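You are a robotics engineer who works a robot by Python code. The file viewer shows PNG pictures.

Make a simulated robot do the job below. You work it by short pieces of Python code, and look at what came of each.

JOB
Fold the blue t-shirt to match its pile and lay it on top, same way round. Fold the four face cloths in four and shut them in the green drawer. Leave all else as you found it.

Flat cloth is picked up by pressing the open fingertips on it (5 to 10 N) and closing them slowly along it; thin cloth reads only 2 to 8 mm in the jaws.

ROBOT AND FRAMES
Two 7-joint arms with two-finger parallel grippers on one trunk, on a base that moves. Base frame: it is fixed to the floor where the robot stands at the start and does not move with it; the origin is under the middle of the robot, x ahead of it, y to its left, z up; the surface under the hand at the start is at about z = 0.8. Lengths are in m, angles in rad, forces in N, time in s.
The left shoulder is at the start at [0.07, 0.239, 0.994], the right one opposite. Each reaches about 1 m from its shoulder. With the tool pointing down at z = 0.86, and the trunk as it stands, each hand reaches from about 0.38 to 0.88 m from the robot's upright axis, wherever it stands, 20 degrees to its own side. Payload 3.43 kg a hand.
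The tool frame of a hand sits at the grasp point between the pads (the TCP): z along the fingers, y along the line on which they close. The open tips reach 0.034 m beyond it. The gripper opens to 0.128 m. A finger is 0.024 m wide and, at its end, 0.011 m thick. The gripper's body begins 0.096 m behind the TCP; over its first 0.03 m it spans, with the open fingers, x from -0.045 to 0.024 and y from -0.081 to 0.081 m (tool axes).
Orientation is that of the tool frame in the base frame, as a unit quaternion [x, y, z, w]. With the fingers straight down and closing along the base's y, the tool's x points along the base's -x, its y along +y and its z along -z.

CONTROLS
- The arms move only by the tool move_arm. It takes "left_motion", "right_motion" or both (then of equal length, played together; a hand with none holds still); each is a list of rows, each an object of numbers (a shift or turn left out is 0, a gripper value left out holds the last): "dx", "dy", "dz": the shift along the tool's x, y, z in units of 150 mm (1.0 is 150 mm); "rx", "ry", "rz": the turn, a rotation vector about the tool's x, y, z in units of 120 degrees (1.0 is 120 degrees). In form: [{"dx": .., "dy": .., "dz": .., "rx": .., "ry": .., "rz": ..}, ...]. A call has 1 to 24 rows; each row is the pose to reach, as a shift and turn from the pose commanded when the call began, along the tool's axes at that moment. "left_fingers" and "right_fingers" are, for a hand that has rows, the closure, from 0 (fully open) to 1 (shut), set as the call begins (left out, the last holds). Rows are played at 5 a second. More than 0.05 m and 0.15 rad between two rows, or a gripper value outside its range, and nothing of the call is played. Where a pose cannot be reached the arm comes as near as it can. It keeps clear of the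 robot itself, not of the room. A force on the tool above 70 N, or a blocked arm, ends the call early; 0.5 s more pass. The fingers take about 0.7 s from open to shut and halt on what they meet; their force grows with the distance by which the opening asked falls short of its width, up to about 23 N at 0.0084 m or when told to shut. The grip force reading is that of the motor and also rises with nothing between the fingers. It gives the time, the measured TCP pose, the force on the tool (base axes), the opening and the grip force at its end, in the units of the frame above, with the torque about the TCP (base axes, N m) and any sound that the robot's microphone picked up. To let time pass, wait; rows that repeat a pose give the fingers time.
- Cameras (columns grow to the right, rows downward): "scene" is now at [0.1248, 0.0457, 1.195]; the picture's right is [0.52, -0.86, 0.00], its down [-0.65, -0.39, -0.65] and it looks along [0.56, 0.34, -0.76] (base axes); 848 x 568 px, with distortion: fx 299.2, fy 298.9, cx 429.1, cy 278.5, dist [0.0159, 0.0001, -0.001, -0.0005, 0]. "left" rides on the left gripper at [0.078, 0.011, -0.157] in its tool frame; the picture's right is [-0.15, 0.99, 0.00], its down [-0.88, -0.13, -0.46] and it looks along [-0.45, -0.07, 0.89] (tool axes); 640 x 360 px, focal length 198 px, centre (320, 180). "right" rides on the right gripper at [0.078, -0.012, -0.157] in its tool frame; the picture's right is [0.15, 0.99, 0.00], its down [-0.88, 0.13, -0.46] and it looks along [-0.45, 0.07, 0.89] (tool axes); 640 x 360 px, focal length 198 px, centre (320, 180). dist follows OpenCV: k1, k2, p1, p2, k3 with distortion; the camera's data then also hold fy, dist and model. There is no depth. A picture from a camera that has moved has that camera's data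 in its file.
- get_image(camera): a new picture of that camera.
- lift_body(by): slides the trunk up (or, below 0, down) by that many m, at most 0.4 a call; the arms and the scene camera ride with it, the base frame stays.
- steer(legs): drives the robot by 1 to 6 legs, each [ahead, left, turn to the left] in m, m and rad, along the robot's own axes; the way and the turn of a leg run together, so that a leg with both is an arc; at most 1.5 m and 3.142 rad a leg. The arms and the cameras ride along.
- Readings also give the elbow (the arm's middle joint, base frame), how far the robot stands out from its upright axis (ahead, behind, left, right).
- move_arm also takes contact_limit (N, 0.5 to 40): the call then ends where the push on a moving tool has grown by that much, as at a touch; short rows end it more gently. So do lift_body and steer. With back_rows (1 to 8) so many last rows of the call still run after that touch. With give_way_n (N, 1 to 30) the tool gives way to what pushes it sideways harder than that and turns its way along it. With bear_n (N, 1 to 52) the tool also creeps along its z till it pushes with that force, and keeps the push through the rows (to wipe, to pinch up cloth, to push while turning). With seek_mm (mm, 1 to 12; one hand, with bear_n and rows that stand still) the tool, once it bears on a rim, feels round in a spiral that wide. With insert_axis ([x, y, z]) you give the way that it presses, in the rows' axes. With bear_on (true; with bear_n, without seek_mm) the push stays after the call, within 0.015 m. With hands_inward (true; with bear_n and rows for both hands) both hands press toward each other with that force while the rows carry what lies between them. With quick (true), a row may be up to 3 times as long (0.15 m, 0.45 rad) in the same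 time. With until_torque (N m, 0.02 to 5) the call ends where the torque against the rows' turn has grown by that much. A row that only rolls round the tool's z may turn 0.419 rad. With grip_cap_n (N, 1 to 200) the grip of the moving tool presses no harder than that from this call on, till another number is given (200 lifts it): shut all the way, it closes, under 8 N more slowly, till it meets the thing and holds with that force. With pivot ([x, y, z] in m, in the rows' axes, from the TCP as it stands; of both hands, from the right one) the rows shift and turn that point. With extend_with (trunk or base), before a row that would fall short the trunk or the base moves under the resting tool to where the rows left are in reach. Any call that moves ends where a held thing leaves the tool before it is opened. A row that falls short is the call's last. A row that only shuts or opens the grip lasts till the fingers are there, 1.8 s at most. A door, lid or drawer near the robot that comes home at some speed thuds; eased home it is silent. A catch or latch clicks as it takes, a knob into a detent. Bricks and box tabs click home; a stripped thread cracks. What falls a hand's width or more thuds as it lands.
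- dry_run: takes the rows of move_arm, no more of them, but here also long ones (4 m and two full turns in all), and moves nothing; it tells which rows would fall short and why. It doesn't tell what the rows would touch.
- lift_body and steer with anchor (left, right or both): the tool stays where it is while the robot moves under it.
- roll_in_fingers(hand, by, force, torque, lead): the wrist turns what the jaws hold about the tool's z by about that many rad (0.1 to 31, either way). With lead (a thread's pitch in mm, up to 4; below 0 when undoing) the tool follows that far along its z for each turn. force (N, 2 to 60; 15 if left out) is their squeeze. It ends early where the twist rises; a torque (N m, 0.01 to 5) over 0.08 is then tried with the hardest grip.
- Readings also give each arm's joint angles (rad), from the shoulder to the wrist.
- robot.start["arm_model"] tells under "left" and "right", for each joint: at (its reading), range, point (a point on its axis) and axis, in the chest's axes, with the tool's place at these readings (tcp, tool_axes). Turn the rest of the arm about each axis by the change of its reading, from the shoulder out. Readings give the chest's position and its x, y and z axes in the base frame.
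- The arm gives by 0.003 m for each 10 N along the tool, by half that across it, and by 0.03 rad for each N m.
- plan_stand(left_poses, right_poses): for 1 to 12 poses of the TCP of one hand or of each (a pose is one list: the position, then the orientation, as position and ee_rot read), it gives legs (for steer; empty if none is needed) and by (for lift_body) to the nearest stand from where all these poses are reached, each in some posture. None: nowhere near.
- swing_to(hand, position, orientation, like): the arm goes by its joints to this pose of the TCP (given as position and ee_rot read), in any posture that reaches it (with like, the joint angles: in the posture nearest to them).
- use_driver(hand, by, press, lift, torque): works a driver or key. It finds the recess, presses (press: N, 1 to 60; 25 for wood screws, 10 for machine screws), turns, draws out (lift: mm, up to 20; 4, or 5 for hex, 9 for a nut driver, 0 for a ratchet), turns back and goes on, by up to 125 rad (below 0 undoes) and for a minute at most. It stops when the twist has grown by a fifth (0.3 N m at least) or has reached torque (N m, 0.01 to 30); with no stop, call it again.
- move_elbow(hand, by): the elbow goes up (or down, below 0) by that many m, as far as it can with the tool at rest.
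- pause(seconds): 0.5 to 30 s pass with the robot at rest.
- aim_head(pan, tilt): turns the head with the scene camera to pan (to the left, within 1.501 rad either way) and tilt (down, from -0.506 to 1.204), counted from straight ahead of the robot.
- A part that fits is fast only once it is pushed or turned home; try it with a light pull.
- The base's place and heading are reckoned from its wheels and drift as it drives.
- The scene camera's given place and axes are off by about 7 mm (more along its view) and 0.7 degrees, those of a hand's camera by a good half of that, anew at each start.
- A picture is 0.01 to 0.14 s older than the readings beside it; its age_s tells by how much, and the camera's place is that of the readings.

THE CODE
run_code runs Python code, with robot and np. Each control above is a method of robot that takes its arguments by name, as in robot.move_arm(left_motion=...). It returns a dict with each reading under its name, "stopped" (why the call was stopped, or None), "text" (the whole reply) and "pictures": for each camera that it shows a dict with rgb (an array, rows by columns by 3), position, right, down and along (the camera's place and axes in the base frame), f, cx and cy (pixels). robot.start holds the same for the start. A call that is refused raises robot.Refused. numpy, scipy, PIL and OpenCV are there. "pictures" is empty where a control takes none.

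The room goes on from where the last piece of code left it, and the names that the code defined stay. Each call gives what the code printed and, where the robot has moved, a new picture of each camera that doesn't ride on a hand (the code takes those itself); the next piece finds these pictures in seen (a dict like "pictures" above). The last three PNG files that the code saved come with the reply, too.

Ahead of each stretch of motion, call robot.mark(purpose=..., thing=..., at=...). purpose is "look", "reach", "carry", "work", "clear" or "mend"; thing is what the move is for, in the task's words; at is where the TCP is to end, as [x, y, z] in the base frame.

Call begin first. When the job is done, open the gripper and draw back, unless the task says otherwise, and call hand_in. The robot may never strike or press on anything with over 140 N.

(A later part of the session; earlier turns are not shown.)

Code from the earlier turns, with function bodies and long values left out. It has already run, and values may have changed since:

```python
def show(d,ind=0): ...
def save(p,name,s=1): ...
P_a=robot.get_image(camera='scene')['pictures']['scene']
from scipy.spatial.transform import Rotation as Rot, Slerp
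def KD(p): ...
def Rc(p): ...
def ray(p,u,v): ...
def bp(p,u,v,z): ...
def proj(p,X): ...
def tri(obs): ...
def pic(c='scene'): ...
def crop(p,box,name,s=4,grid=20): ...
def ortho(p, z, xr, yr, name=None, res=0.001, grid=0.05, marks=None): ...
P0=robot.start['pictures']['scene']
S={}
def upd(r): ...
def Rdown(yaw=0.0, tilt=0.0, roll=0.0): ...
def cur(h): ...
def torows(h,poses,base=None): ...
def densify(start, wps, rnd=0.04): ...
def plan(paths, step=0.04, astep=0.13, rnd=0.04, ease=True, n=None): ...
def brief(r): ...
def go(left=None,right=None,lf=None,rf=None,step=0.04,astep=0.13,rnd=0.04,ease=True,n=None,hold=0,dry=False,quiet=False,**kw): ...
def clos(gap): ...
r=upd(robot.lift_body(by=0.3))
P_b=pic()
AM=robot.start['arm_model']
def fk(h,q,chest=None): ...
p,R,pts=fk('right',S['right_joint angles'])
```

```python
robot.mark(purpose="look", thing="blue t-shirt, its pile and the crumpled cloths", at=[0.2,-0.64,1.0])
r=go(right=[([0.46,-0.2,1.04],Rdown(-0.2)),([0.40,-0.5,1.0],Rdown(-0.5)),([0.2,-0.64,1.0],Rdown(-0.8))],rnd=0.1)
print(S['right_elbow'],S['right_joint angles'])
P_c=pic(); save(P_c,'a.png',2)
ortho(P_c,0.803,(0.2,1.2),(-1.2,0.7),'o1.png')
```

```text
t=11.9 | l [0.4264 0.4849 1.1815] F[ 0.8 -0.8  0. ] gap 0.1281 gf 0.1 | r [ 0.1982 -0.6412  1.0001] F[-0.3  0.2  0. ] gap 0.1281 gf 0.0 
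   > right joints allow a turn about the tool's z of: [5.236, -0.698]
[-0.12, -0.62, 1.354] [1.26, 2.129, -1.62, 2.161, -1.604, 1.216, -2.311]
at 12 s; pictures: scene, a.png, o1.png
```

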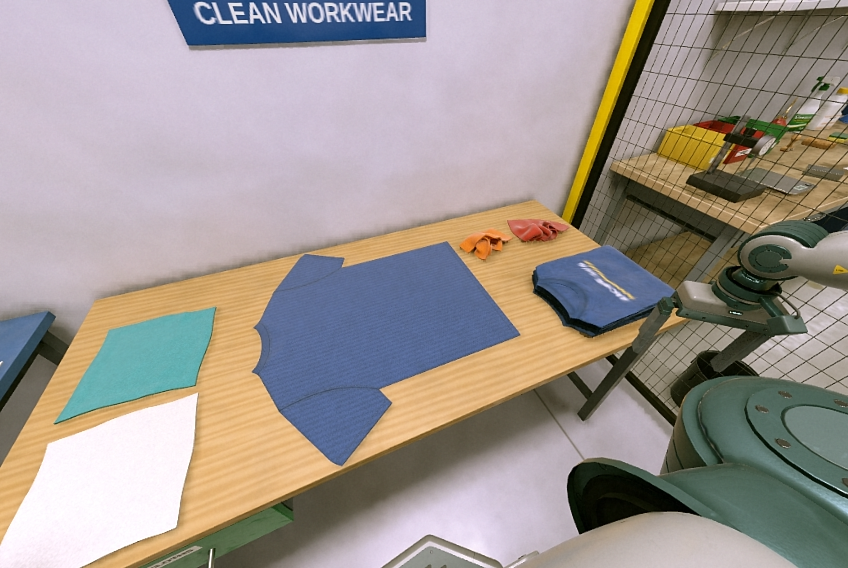

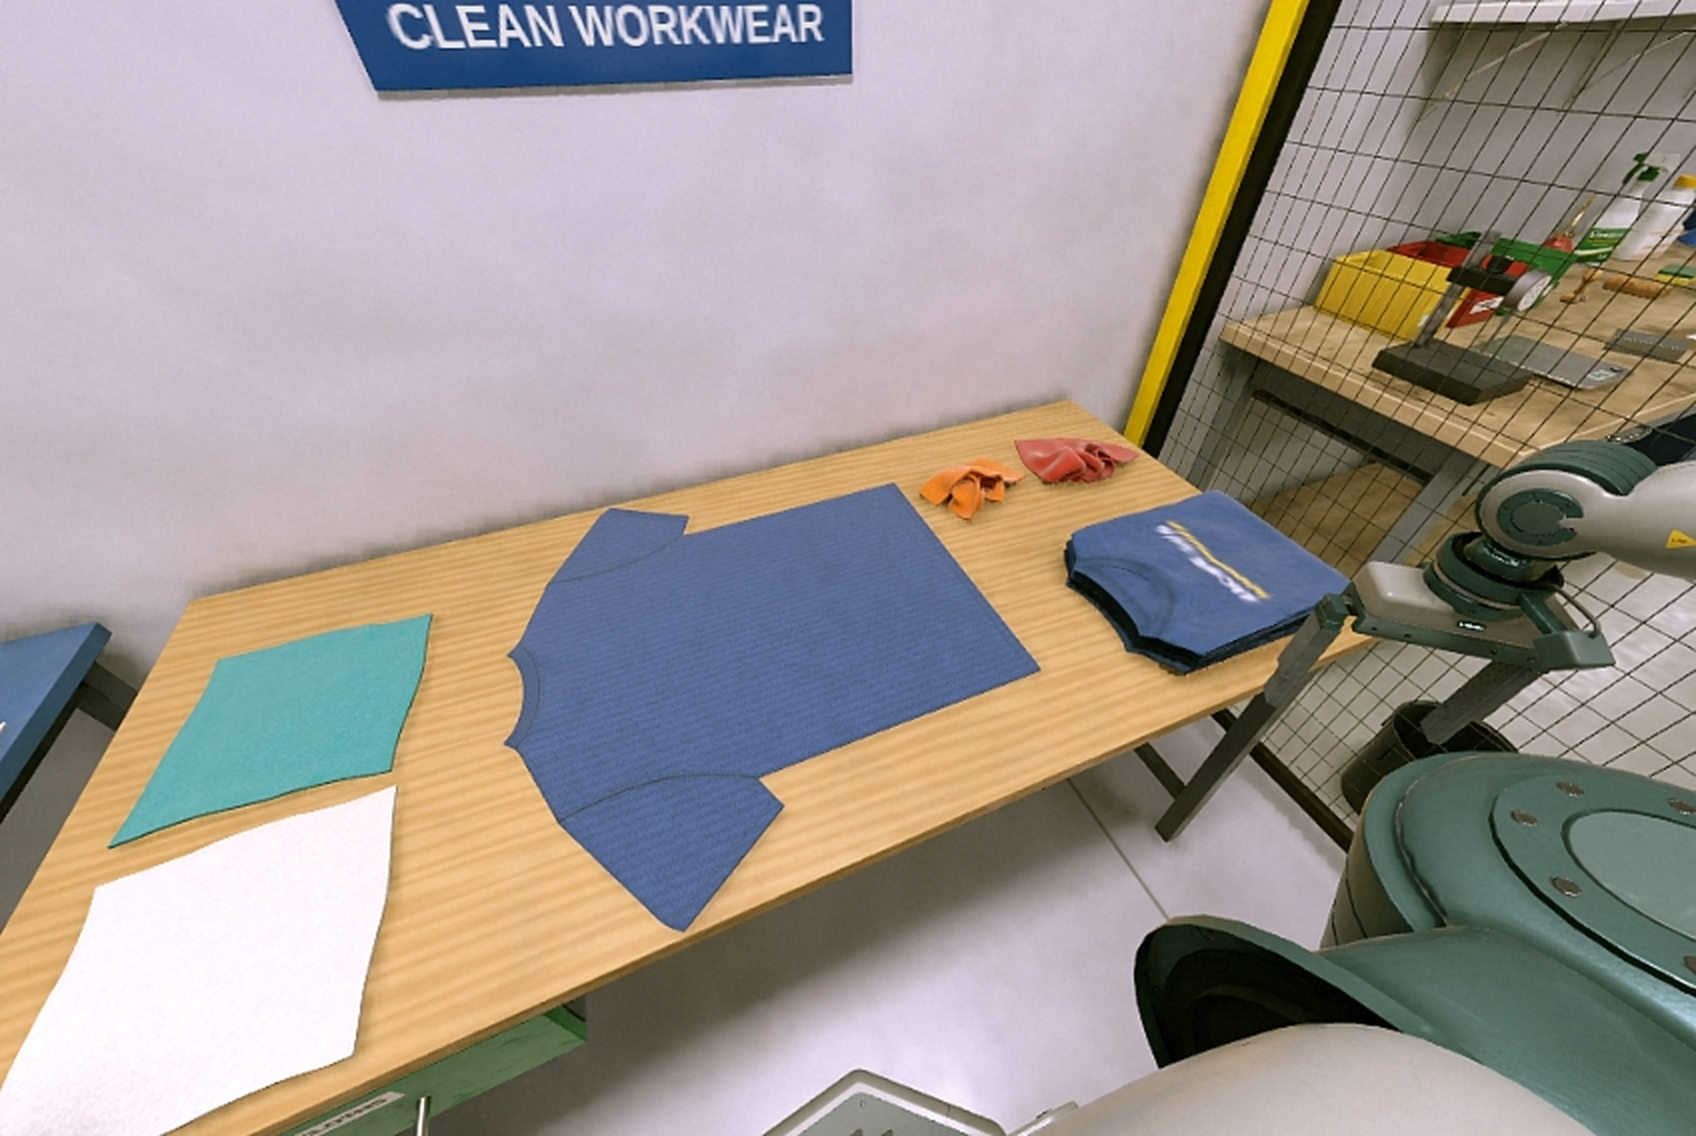

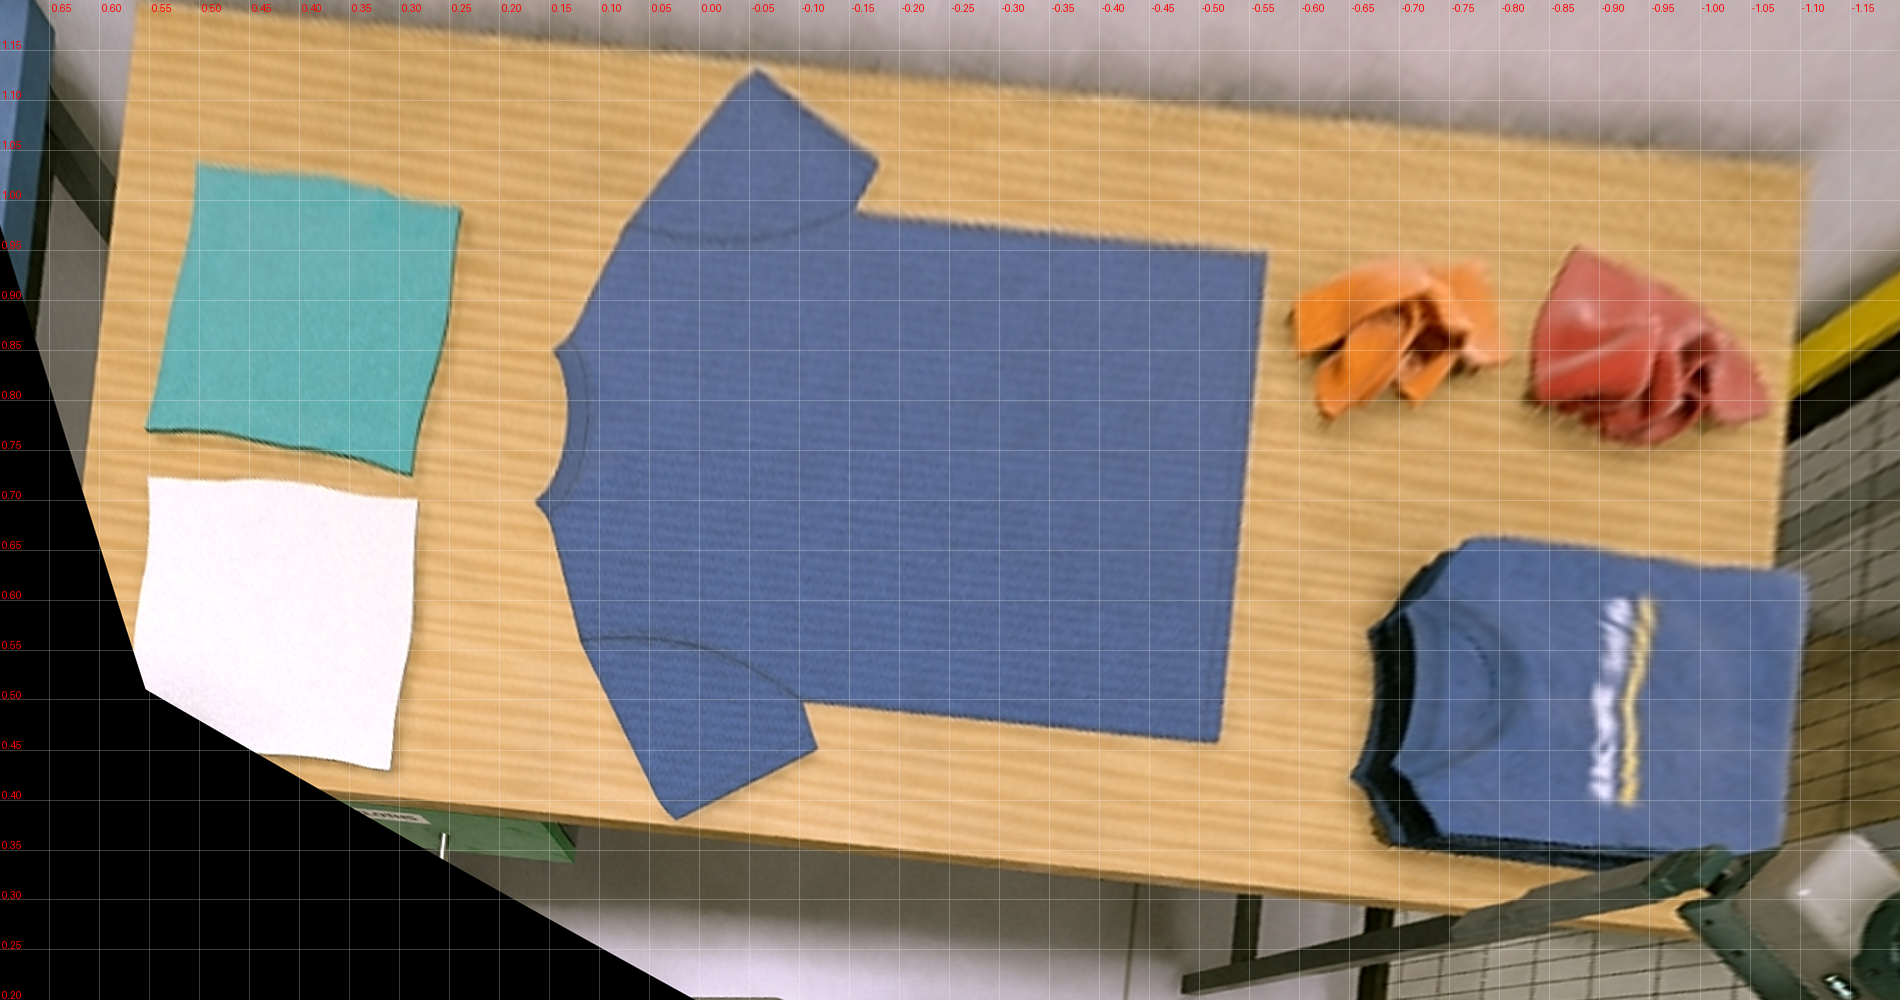

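```python
crop(P_a,(540,120,790,270),'a.png',6)
crop(P_c,(450,200,700,350),'b.png',6)
PR1=pic('right'); save(PR1,'c.png',2)
```

```text
at 12 s; pictures: a.png, b.png, c.png
```

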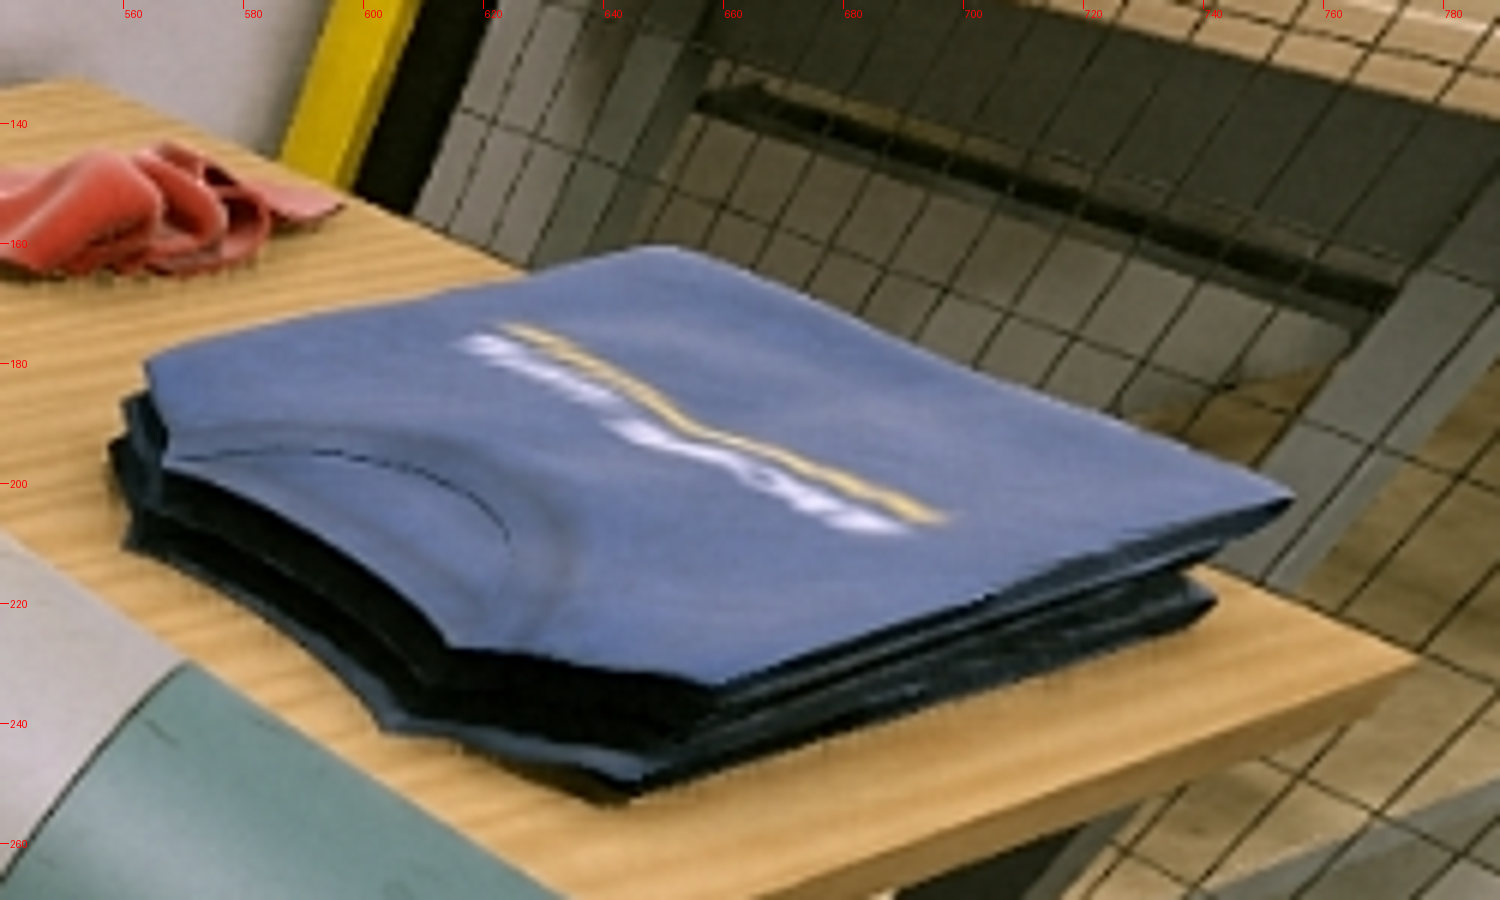

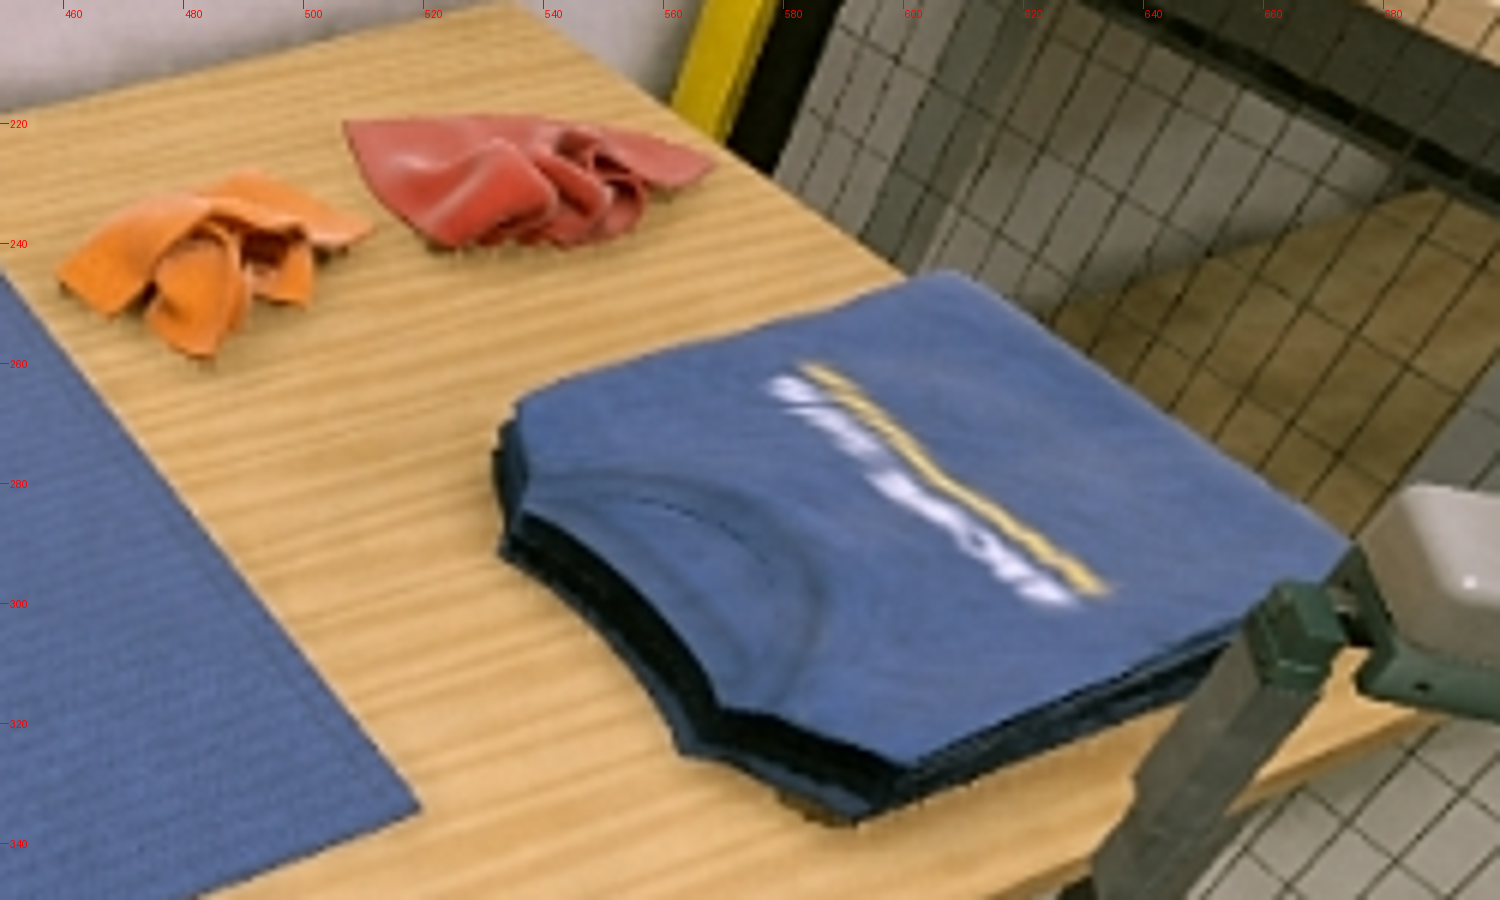

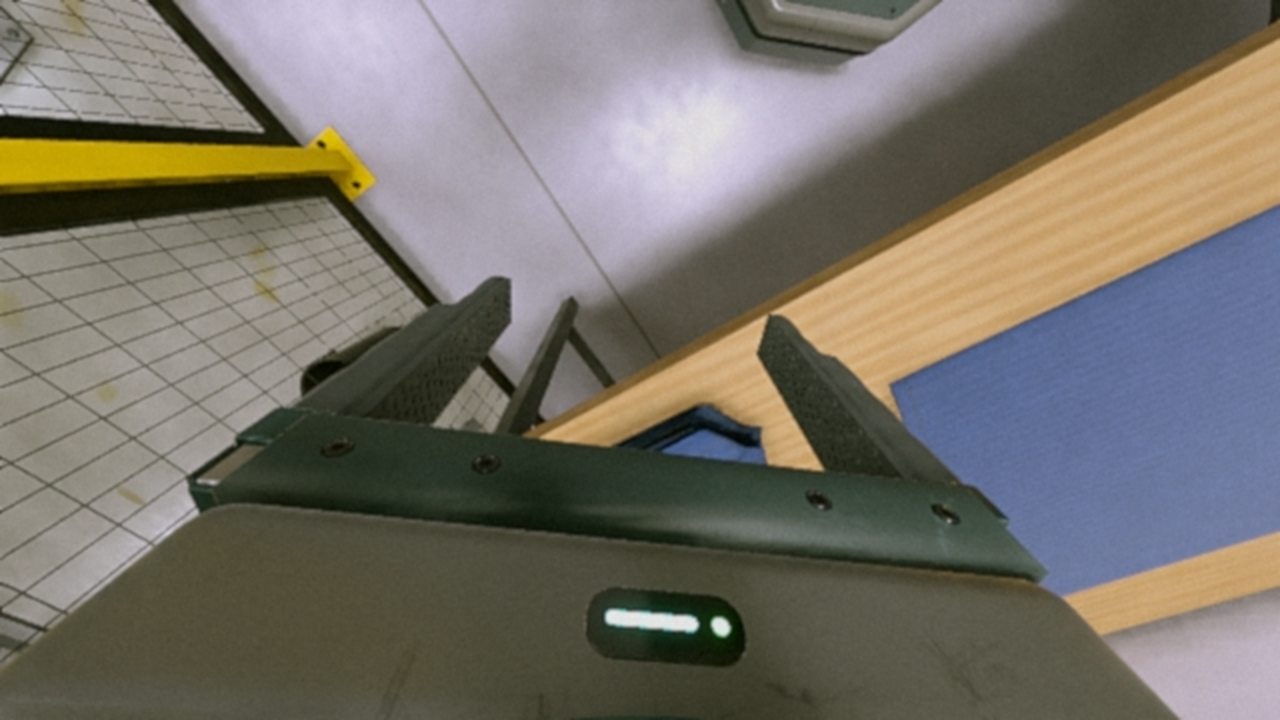

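```python
def ca(x,y): return (P_a,540+x/6-.5,120+y/6-.5)
def cc(x,y): return (P_c,450+x/6-.5,200+y/6-.5)
pile={}
for n,a,c in [('near shoulder',(720,686),(903,766)),('near neck',(450,645),(722,708)),('far neck',(165,460),(522,506)),('far shoulder',(146,362),(516,402)),('far fold',(660,245),(945,268)),('bottom near shoulder',(620,804),(852,824)),('bottom near neck',(385,730),(682,754)),('print near',(945,519),(1105,591)),('print far',(505,327),(800,367)),('red right',(345,205),(715,163))]:
    X,e=tri([ca(*a),cc(*c)]); pile[n]=X; print(n,X,e)
print('near fold',bp(*ca(1297,497),0.865), 'bottom', bp(*ca(1218,600),0.812))
print('hem near',tri([cc(422,808),(PR1,445,192)]))
print('table far right',tri([ca(78,78),cc(512,2)]))
print('sleeve tip',tri([(P_a,298.5,396.5),(P_c,341,465.5)]))
print('sleeve low',tri([(P_a,377.5,322.5),(P_c,392,402.5)]))
for n,uv in [('far left',(95,299)),('far right',(535,200))]: print(n,bp(P_c,*uv,0.80))
print('near right',bp(*ca(1420,658),0.80),'near left',bp(P0,276,197,0.80))
# fence
for uv in [(165,64),(188,91),(100,0),(215,150)]: print('floor pt',bp(PR1,*uv,0))
```

```text
near shoulder [ 0.3489 -0.6819  0.8602] [0.0011, 0.0011]
near neck [ 0.4177 -0.6494  0.8466] [0.0021, 0.0021]
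far neck [ 0.5627 -0.6624  0.8485] [0.001, 0.001]
far shoulder [ 0.622  -0.7114  0.8553] [0.001, 0.001]
far fold [ 0.5912 -1.0197  0.8571] [0.0015, 0.0015]
bottom near shoulder [ 0.3578 -0.6908  0.8007] [0.0017, 0.0017]
bottom near neck [ 0.4237 -0.6468  0.8066] [0.002, 0.002]
print near [ 0.3746 -0.8563  0.8613] [0.0013, 0.0013]
print far [ 0.5647 -0.8668  0.8599] [0.0003, 0.0003]
red right [ 0.7853 -1.0639  0.8053] [0.0004, 0.0004]
near fold [ 0.3204 -0.9748  0.865 ] bottom [ 0.3232 -0.9991  0.812 ]
hem near (array([ 0.4564, -0.5142,  0.8082]), [0.0001, 0.0001])
table far right (array([ 1.0316, -1.1055,  0.8014]), [0.0021, 0.0021])
sleeve tip (array([0.3772, 0.024 , 0.8136]), [0.0004, 0.0004])
sleeve low (array([ 0.4491, -0.1167,  0.8077]), [0.0007, 0.0007])
far left [1.2081 0.5655 0.8   ]
far right [ 1.0303 -1.1087  0.8   ]
near right [ 0.27   -1.0473  0.8   ] near left [0.4426 0.6407 0.8   ]
floor pt [-0.3862 -1.1675  0.    ]
floor pt [-0.2404 -1.181   0.    ]
floor pt [-0.7042 -1.1777  0.    ]
floor pt [ 0.0585 -1.3282  0.    ]
at 12 s; pictures: none, as the robot has not moved
```

```python
TH=-0.10
def T2B(u,v,z=0.):
    c,s=np.cos(TH),np.sin(TH); return np.array([c*u-s*v+OFF[0],s*u+c*v+OFF[1],z])
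def B2T(p):
    c,s=np.cos(TH),np.sin(TH); x=p[0]-OFF[0]; y=p[1]-OFF[1]; return np.array([c*x+s*y,-s*x+c*y,p[2] if len(p)>2 else 0])
OFF=np.zeros(2)
def RT(yaw=0.,tu=0.,tv=0.):
    # yaw in the table frame; then lean the fingertips toward +u by tu and toward +v by tv
    w=np.array([tv,-tu,0.]); return Rot.from_euler('z',TH)*Rot.from_rotvec(w)*Rot.from_euler('z',yaw)*Rot.from_quat([0,1,0,0])
def tpic(p):
    q=dict(p); M=Rot.from_euler('z',-TH)
    q['position']=B2T(p['position'])
    for k in('right','down','along'): q[k]=M.apply(np.array(p[k],float))
    return q
def top(p,z,ur,vr,name='o.png',res=0.001,grid=0.05,marks=None): return ortho(tpic(p),z,ur,vr,name,res,grid,marks)
top(P_c,0.806,(0.3,1.2),(-1.1,0.75),'o.png')
for k,X in pile.items(): print(k,B2T(X))
PL1=pic('left'); save(PL1,'c.png',2)
r=robot.plan_stand(left_poses=[list(T2B(1.08,0.02,0.84))+list(RT(np.pi/2).as_quat())],right_poses=[list(T2B(0.98,-0.45,0.84))+list(RT(-np.pi/2).as_quat())]); print(r['text'])
print(S['stands out'],S['robot x, y, heading'])
```

```text
near shoulder [ 0.4153 -0.6437  0.8602]
near neck [ 0.4804 -0.6044  0.8466]
far neck [ 0.626  -0.6029  0.8485]
far shoulder [ 0.6899 -0.6457  0.8553]
far fold [ 0.69   -0.9556  0.8571]
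bottom near shoulder [ 0.425  -0.6516  0.8007]
bottom near neck [ 0.4861 -0.6013  0.8066]
print near [ 0.4582 -0.8146  0.8613]
print far [ 0.6484 -0.8061  0.8599]
red right [ 0.8876 -0.9801  0.8053]
legs: [[0.375, -0.15, 0.0], [0.0, 0.0, -0.262]]
by: -0.1
[0.48, 0.3, 0.74, 0.71] [-0.0004, -0.0004, -0.001]
at 12 s; pictures: scene, o.png, c.png
```

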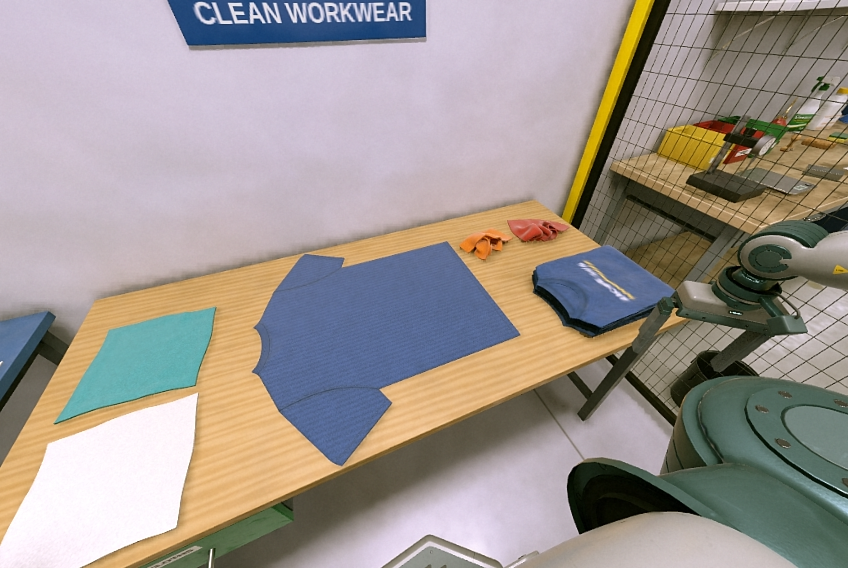

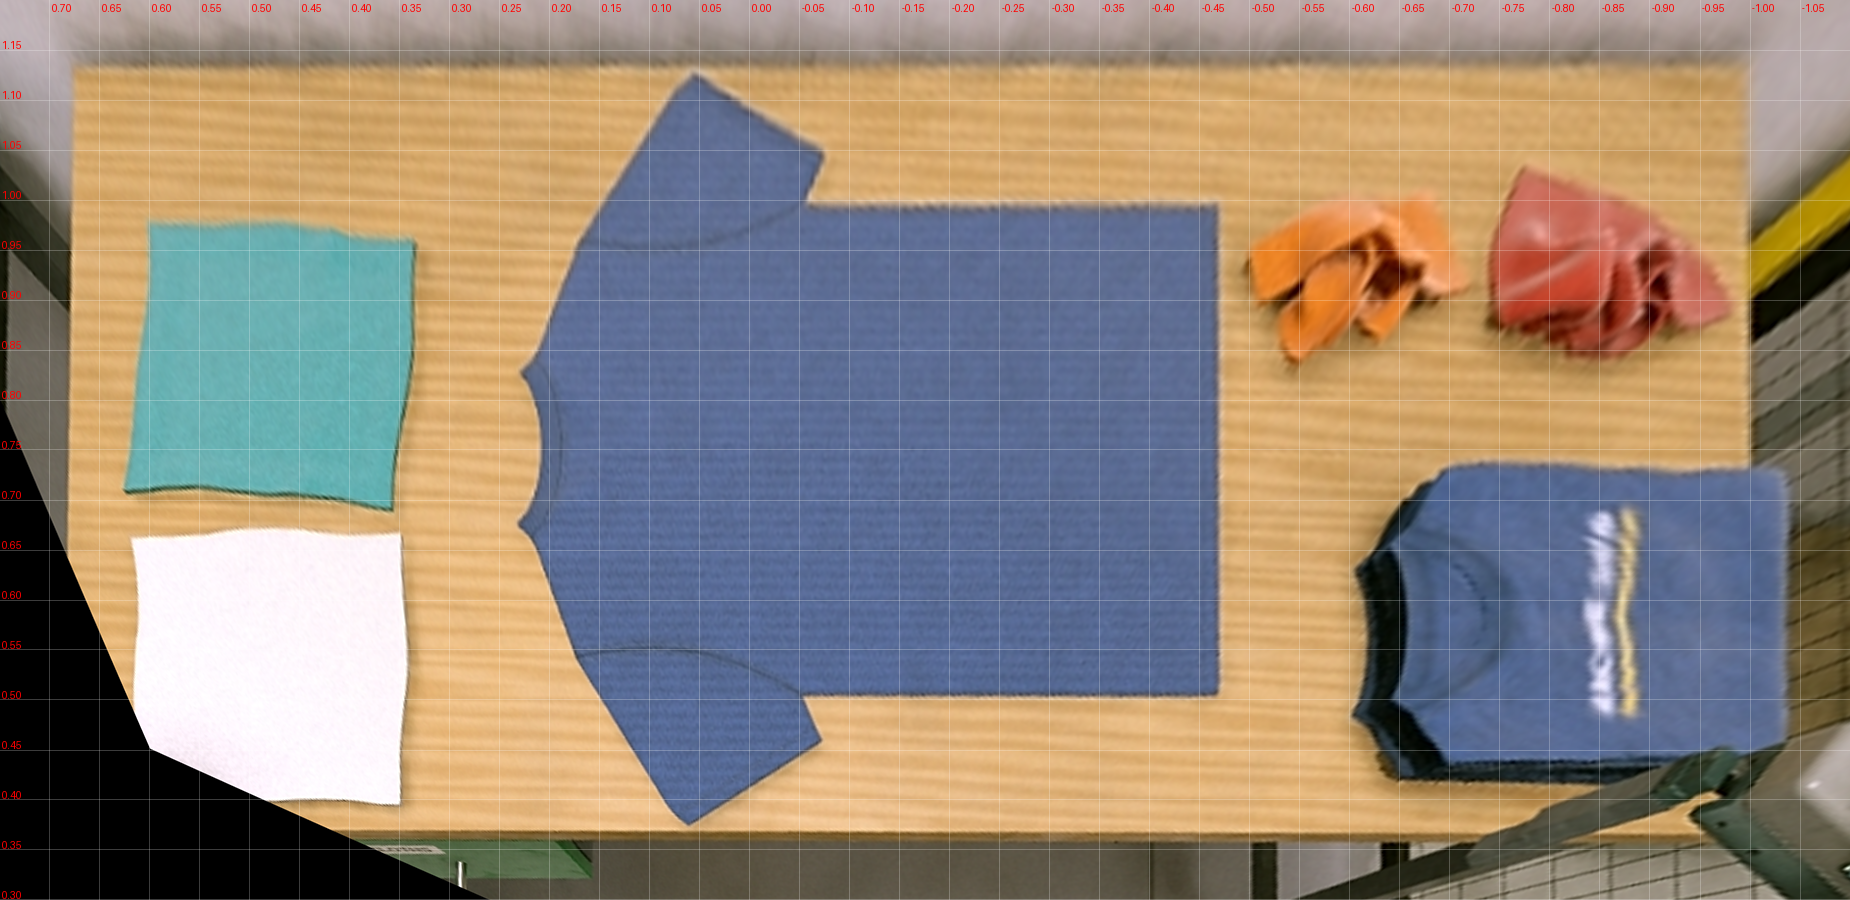

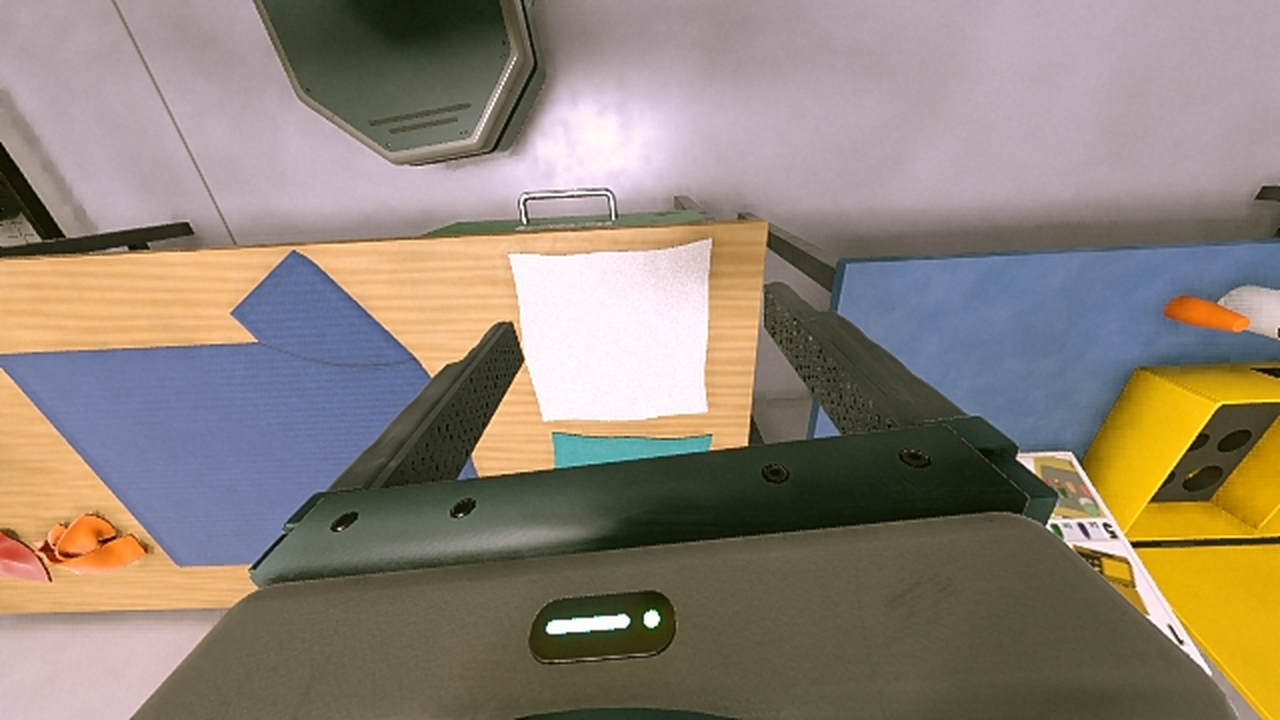

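```python
def base_T():
    x,y,h=S['robot x, y, heading']; p=B2T([x,y,0]); return p[0],p[1],h-TH
def leg_to(u,v,hd=0.):
    x,y,h=S['robot x, y, heading']; t=T2B(u,v); d=np.array([t[0]-x,t[1]-y]); th=TH+hd-h
    d=np.array([[np.cos(h),np.sin(h)],[-np.sin(h),np.cos(h)]])@d
    if abs(th)>1e-4:
        V=np.array([[np.sin(th),-(1-np.cos(th))],[1-np.cos(th),np.sin(th)]])/th; d=np.linalg.solve(V,d)
    return [float(d[0]),float(d[1]),float(th)]
def drive(u,v,hd=0.,**kw):
    r=upd(robot.steer(legs=[leg_to(u,v,hd)],**kw)); brief(r); print('base',np.round(base_T(),4)); return r
print(proj(PL1,[[x,0,0.8] for x in (0.1,0.15,0.2)]))
robot.mark(purpose="reach", thing="blue t-shirt, near sleeve and hem corner", at=list(T2B(0.425,0.03,0.9)))
drive(0.13,-0.21)
r=upd(robot.aim_head(pan=0.0,tilt=0.95))
P_d=pic(); top(P_d,0.806,(0.3,1.2),(-1.1,0.75),'o.png')
```

```text
[[ 59.4506 -17.6925]
 [ 76.7823  13.4571]
 [ 92.3603  41.4547]]
t=14.6 | l [0.5796 0.2236 1.1814] F[ 0.   0.2 -0.4] gap 0.1281 gf 0.1 | r [ 0.2497 -0.877   1.0002] F[-0.2 -0.1  0.2] gap 0.1281 gf 0.0 
base [ 0.1307 -0.208   0.009 ]
at 16 s; pictures: scene, o.png
```

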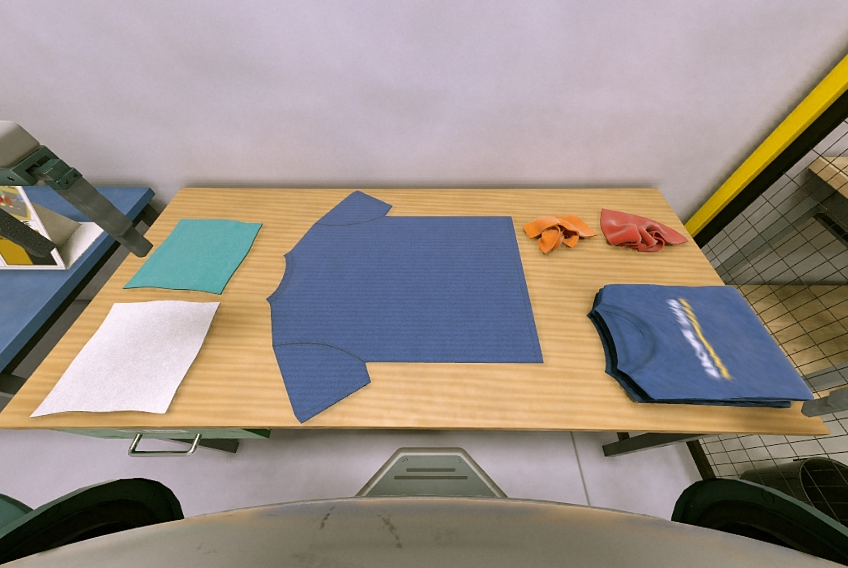

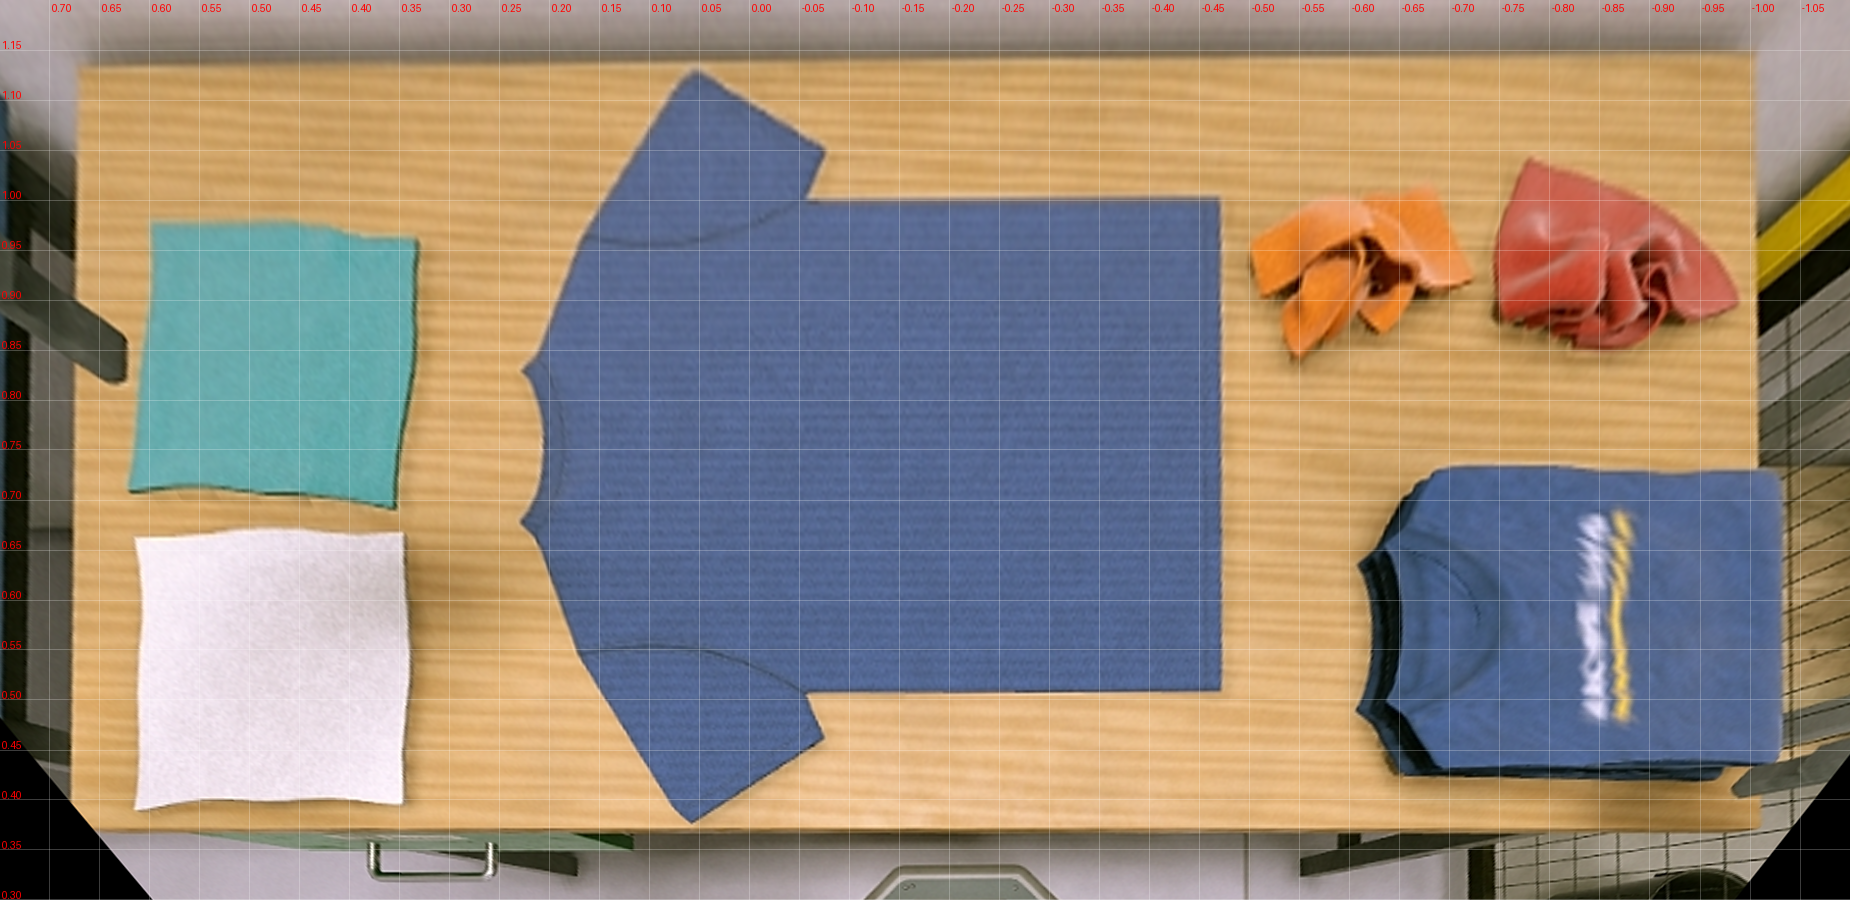

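```python
TIP=0.034
def tp(u,v,z,yaw=0.,tu=0.,tv=0.):
    # pose whose fingertip middle is at (u,v,z) in the table frame
    R=RT(yaw,tu,tv); return (T2B(u,v,z)-R.apply([0,0,TIP]),R)
def tipT(h):
    p,R=cur(h); return B2T(p+R.apply([0,0,TIP]))
def dry(left=None,right=None):
    a={}
    for h,w in(('left',left),('right',right)):
        if w is not None: a[h+'_motion']=torows(h,w)
    r=robot.dry_run(**a); print(r['text'])
H=np.pi/2
print(tipT('left'),tipT('right'))
for yl in(-H,H):
    dry(left=[tp(0.5,0.15,1.0,yl/2),tp(0.425,0.03,0.85,yl),tp(0.425,0.03,0.805,yl),tp(0.48,0.03,0.92,yl),tp(0.61,0.03,0.97,yl,-0.1),tp(0.74,0.03,0.9,yl,-0.3),tp(0.79,0.03,0.83,yl,-0.45)])
for yl in(-H,):
    dry(right=[tp(0.5,-0.65,0.95,-1.1),tp(0.533,-0.45,0.85,yl),tp(0.533,-0.45,0.805,yl),tp(0.56,-0.45,0.85,yl),tp(0.61,-0.45,0.87,yl,-0.1),tp(0.66,-0.45,0.85,yl,-0.3),tp(0.68,-0.45,0.83,yl,-0.45)])
top(P_d,0.857,(0.35,0.8),(-1.05,-0.55),'o.png',res=0.0005)
```

```text
[0.5544 0.2802 1.1474] [ 0.3361 -0.8476  0.9661]
left hand would fall short: row 2, 3, 4 (row 2: joint 4 at its end (1 is at the shoulder); short by 0.181 m and 0.698 rad; another posture of the arm reaches the last pose; with extend_with the robot looks for a place from which the rows are in reach)
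left hand would fall short: row 2, 3, 4 (row 2: joint 4 at its end (1 is at the shoulder); short by 0.181 m and 0.698 rad; another posture of the arm reaches the last pose; with extend_with the robot looks for a place from which the rows are in reach)
every row is in reach
at 16 s; pictures: scene, o.png
```

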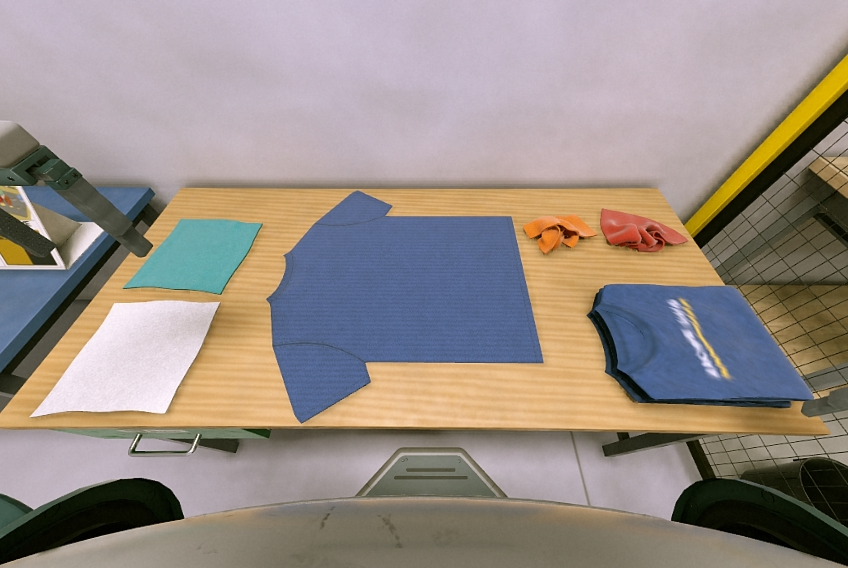

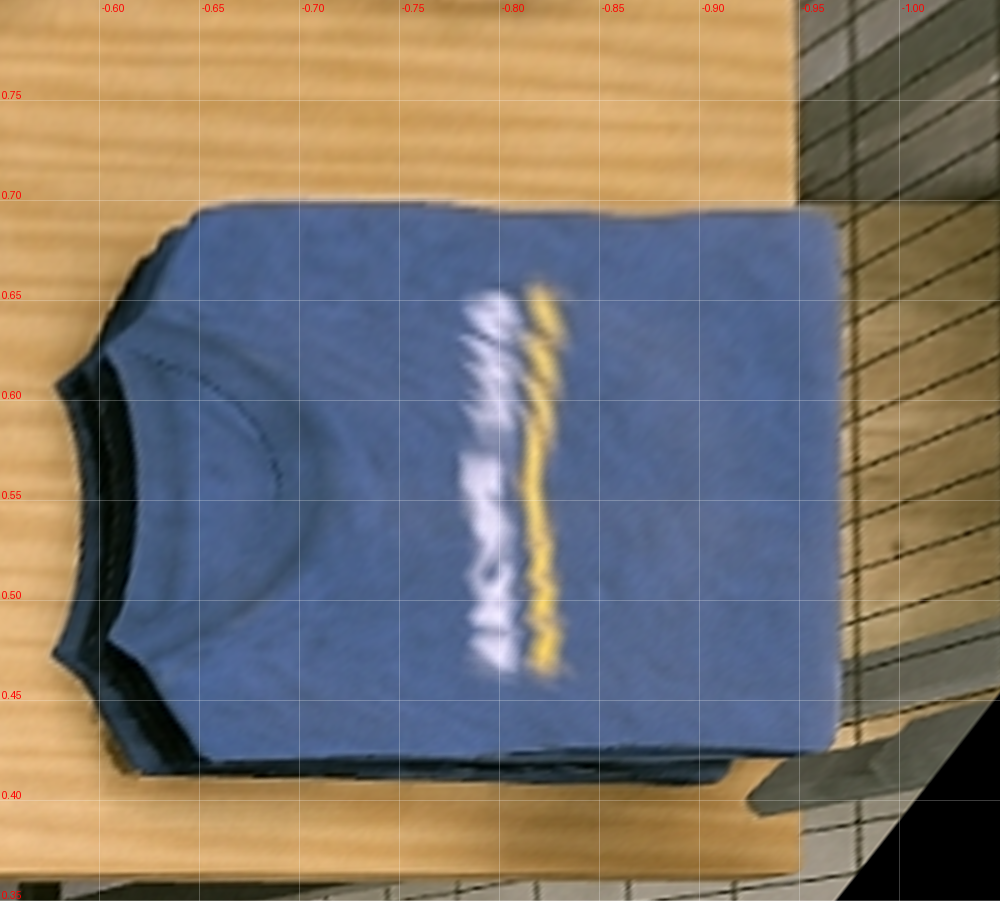

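```python
q=np.array(S['left_joint angles'])
for j4 in(0.035,0.2,0.4,0.6,1.0,2.0,2.3,2.45,2.513):
    q[3]=j4; p,R,pts=fk('left',q); print(j4,round(np.linalg.norm(pts[5]-pts[1]),3))
print(B2T(pts[1]))
def wdist(h,pose,bu=None,bv=None,cz=None):
    u0,v0,hd=base_T(); bu=u0 if bu is None else bu; bv=v0 if bv is None else bv; cz=S['chest position'][2] if cz is None else cz
    w=B2T(pose[0]-pose[1].apply([0,0,0.236])); sh=np.array([bu+0.071,bv+(0.24 if h=='left' else -0.24),cz])
    return round(float(np.linalg.norm(w-sh)),3)
print(wdist('left',tp(0.425,0.03,0.805,-H)),wdist('left',tp(0.425,0.03,0.85,-H)),wdist('left',tp(0.48,0.03,0.92,-H)),wdist('left',tp(0.79,0.03,0.83,-H,-0.45)))
```

```text
0.035 0.766
0.2 0.768
0.4 0.763
0.6 0.751
1.0 0.704
2.0 0.475
2.3 0.381
2.45 0.332
2.513 0.311
[0.1985 0.0293 1.295 ]
0.313 0.283 0.297 0.739
at 16 s; pictures: none, as the robot has not moved
```

```python
robot.mark(purpose="reach", thing="blue t-shirt, near sleeve and hem corner", at=list(T2B(0.428,0.03,0.87)))
r=upd(robot.lift_body(by=0.06)); brief(r)
Lw=[tp(0.52,0.10,0.95,-1.1),tp(0.428,0.03,0.835,-H)]
Rw=[tp(0.50,-0.58,0.93,-1.3),tp(0.537,-0.448,0.835,-H)]
dry(left=Lw+[tp(0.428,0.03,0.80,-H),tp(0.49,0.03,0.91,-H),tp(0.61,0.03,0.97,-H,-0.1),tp(0.74,0.03,0.9,-H,-0.3),tp(0.79,0.03,0.83,-H,-0.4)])
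r=go(left=Lw,right=Rw,rnd=0.08,dry=True)
```

```text
t=17.2 | l [0.5796 0.224  1.2408] F[ 0.2 -0.6 -0.4] gap 0.1281 gf 0.2 | r [ 0.2497 -0.8769  1.0591] F[-0.2 -0.4 -0.4] gap 0.1281 gf 0.1 
every row is in reach
dry 14 rows: every row is in reach
at 17 s; pictures: scene
```

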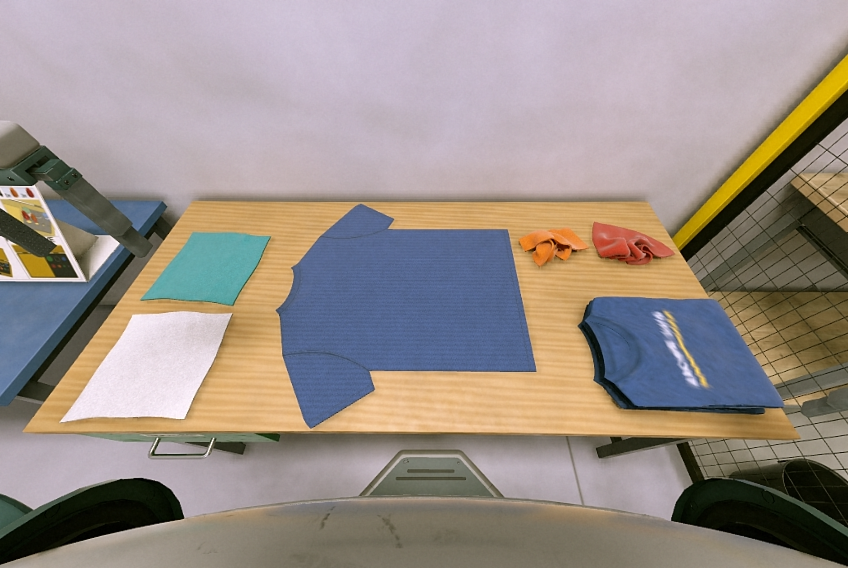

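```python
r=go(left=Lw,right=Rw,rnd=0.08,lf=clos(0.045),rf=clos(0.045))
print(tipT('left'),tipT('right'),S['left_joint angles'],S['right_joint angles'],S['chest position'])
PL=pic('left');PR=pic('right'); save(PL,'a.png',2); save(PR,'b.png',2)
```

```text
t=21.4 | l [ 0.4282 -0.0133  0.8707] F[ 0.3  0.9 -0.6] gap 0.0453 gf 0.2 | r [ 0.4895 -0.4992  0.8696] F[-0.2 -0.5  0.4] gap 0.0447 gf 0.1 
   > left joints allow a turn about the tool's z of: [3.491, -3.665]
   > right joints allow a turn about the tool's z of: [3.84, -3.142]
[0.4272 0.0296 0.8367] [ 0.5369 -0.4478  0.8356] [1.229, 0.85, -2.18, 2.449, 0.723, -1.26, 0.236] [1.056, 0.908, -1.735, 2.208, -2.185, 1.325, -0.155] [0.1149, -0.221, 1.3532]
at 21 s; pictures: scene, a.png, b.png
```

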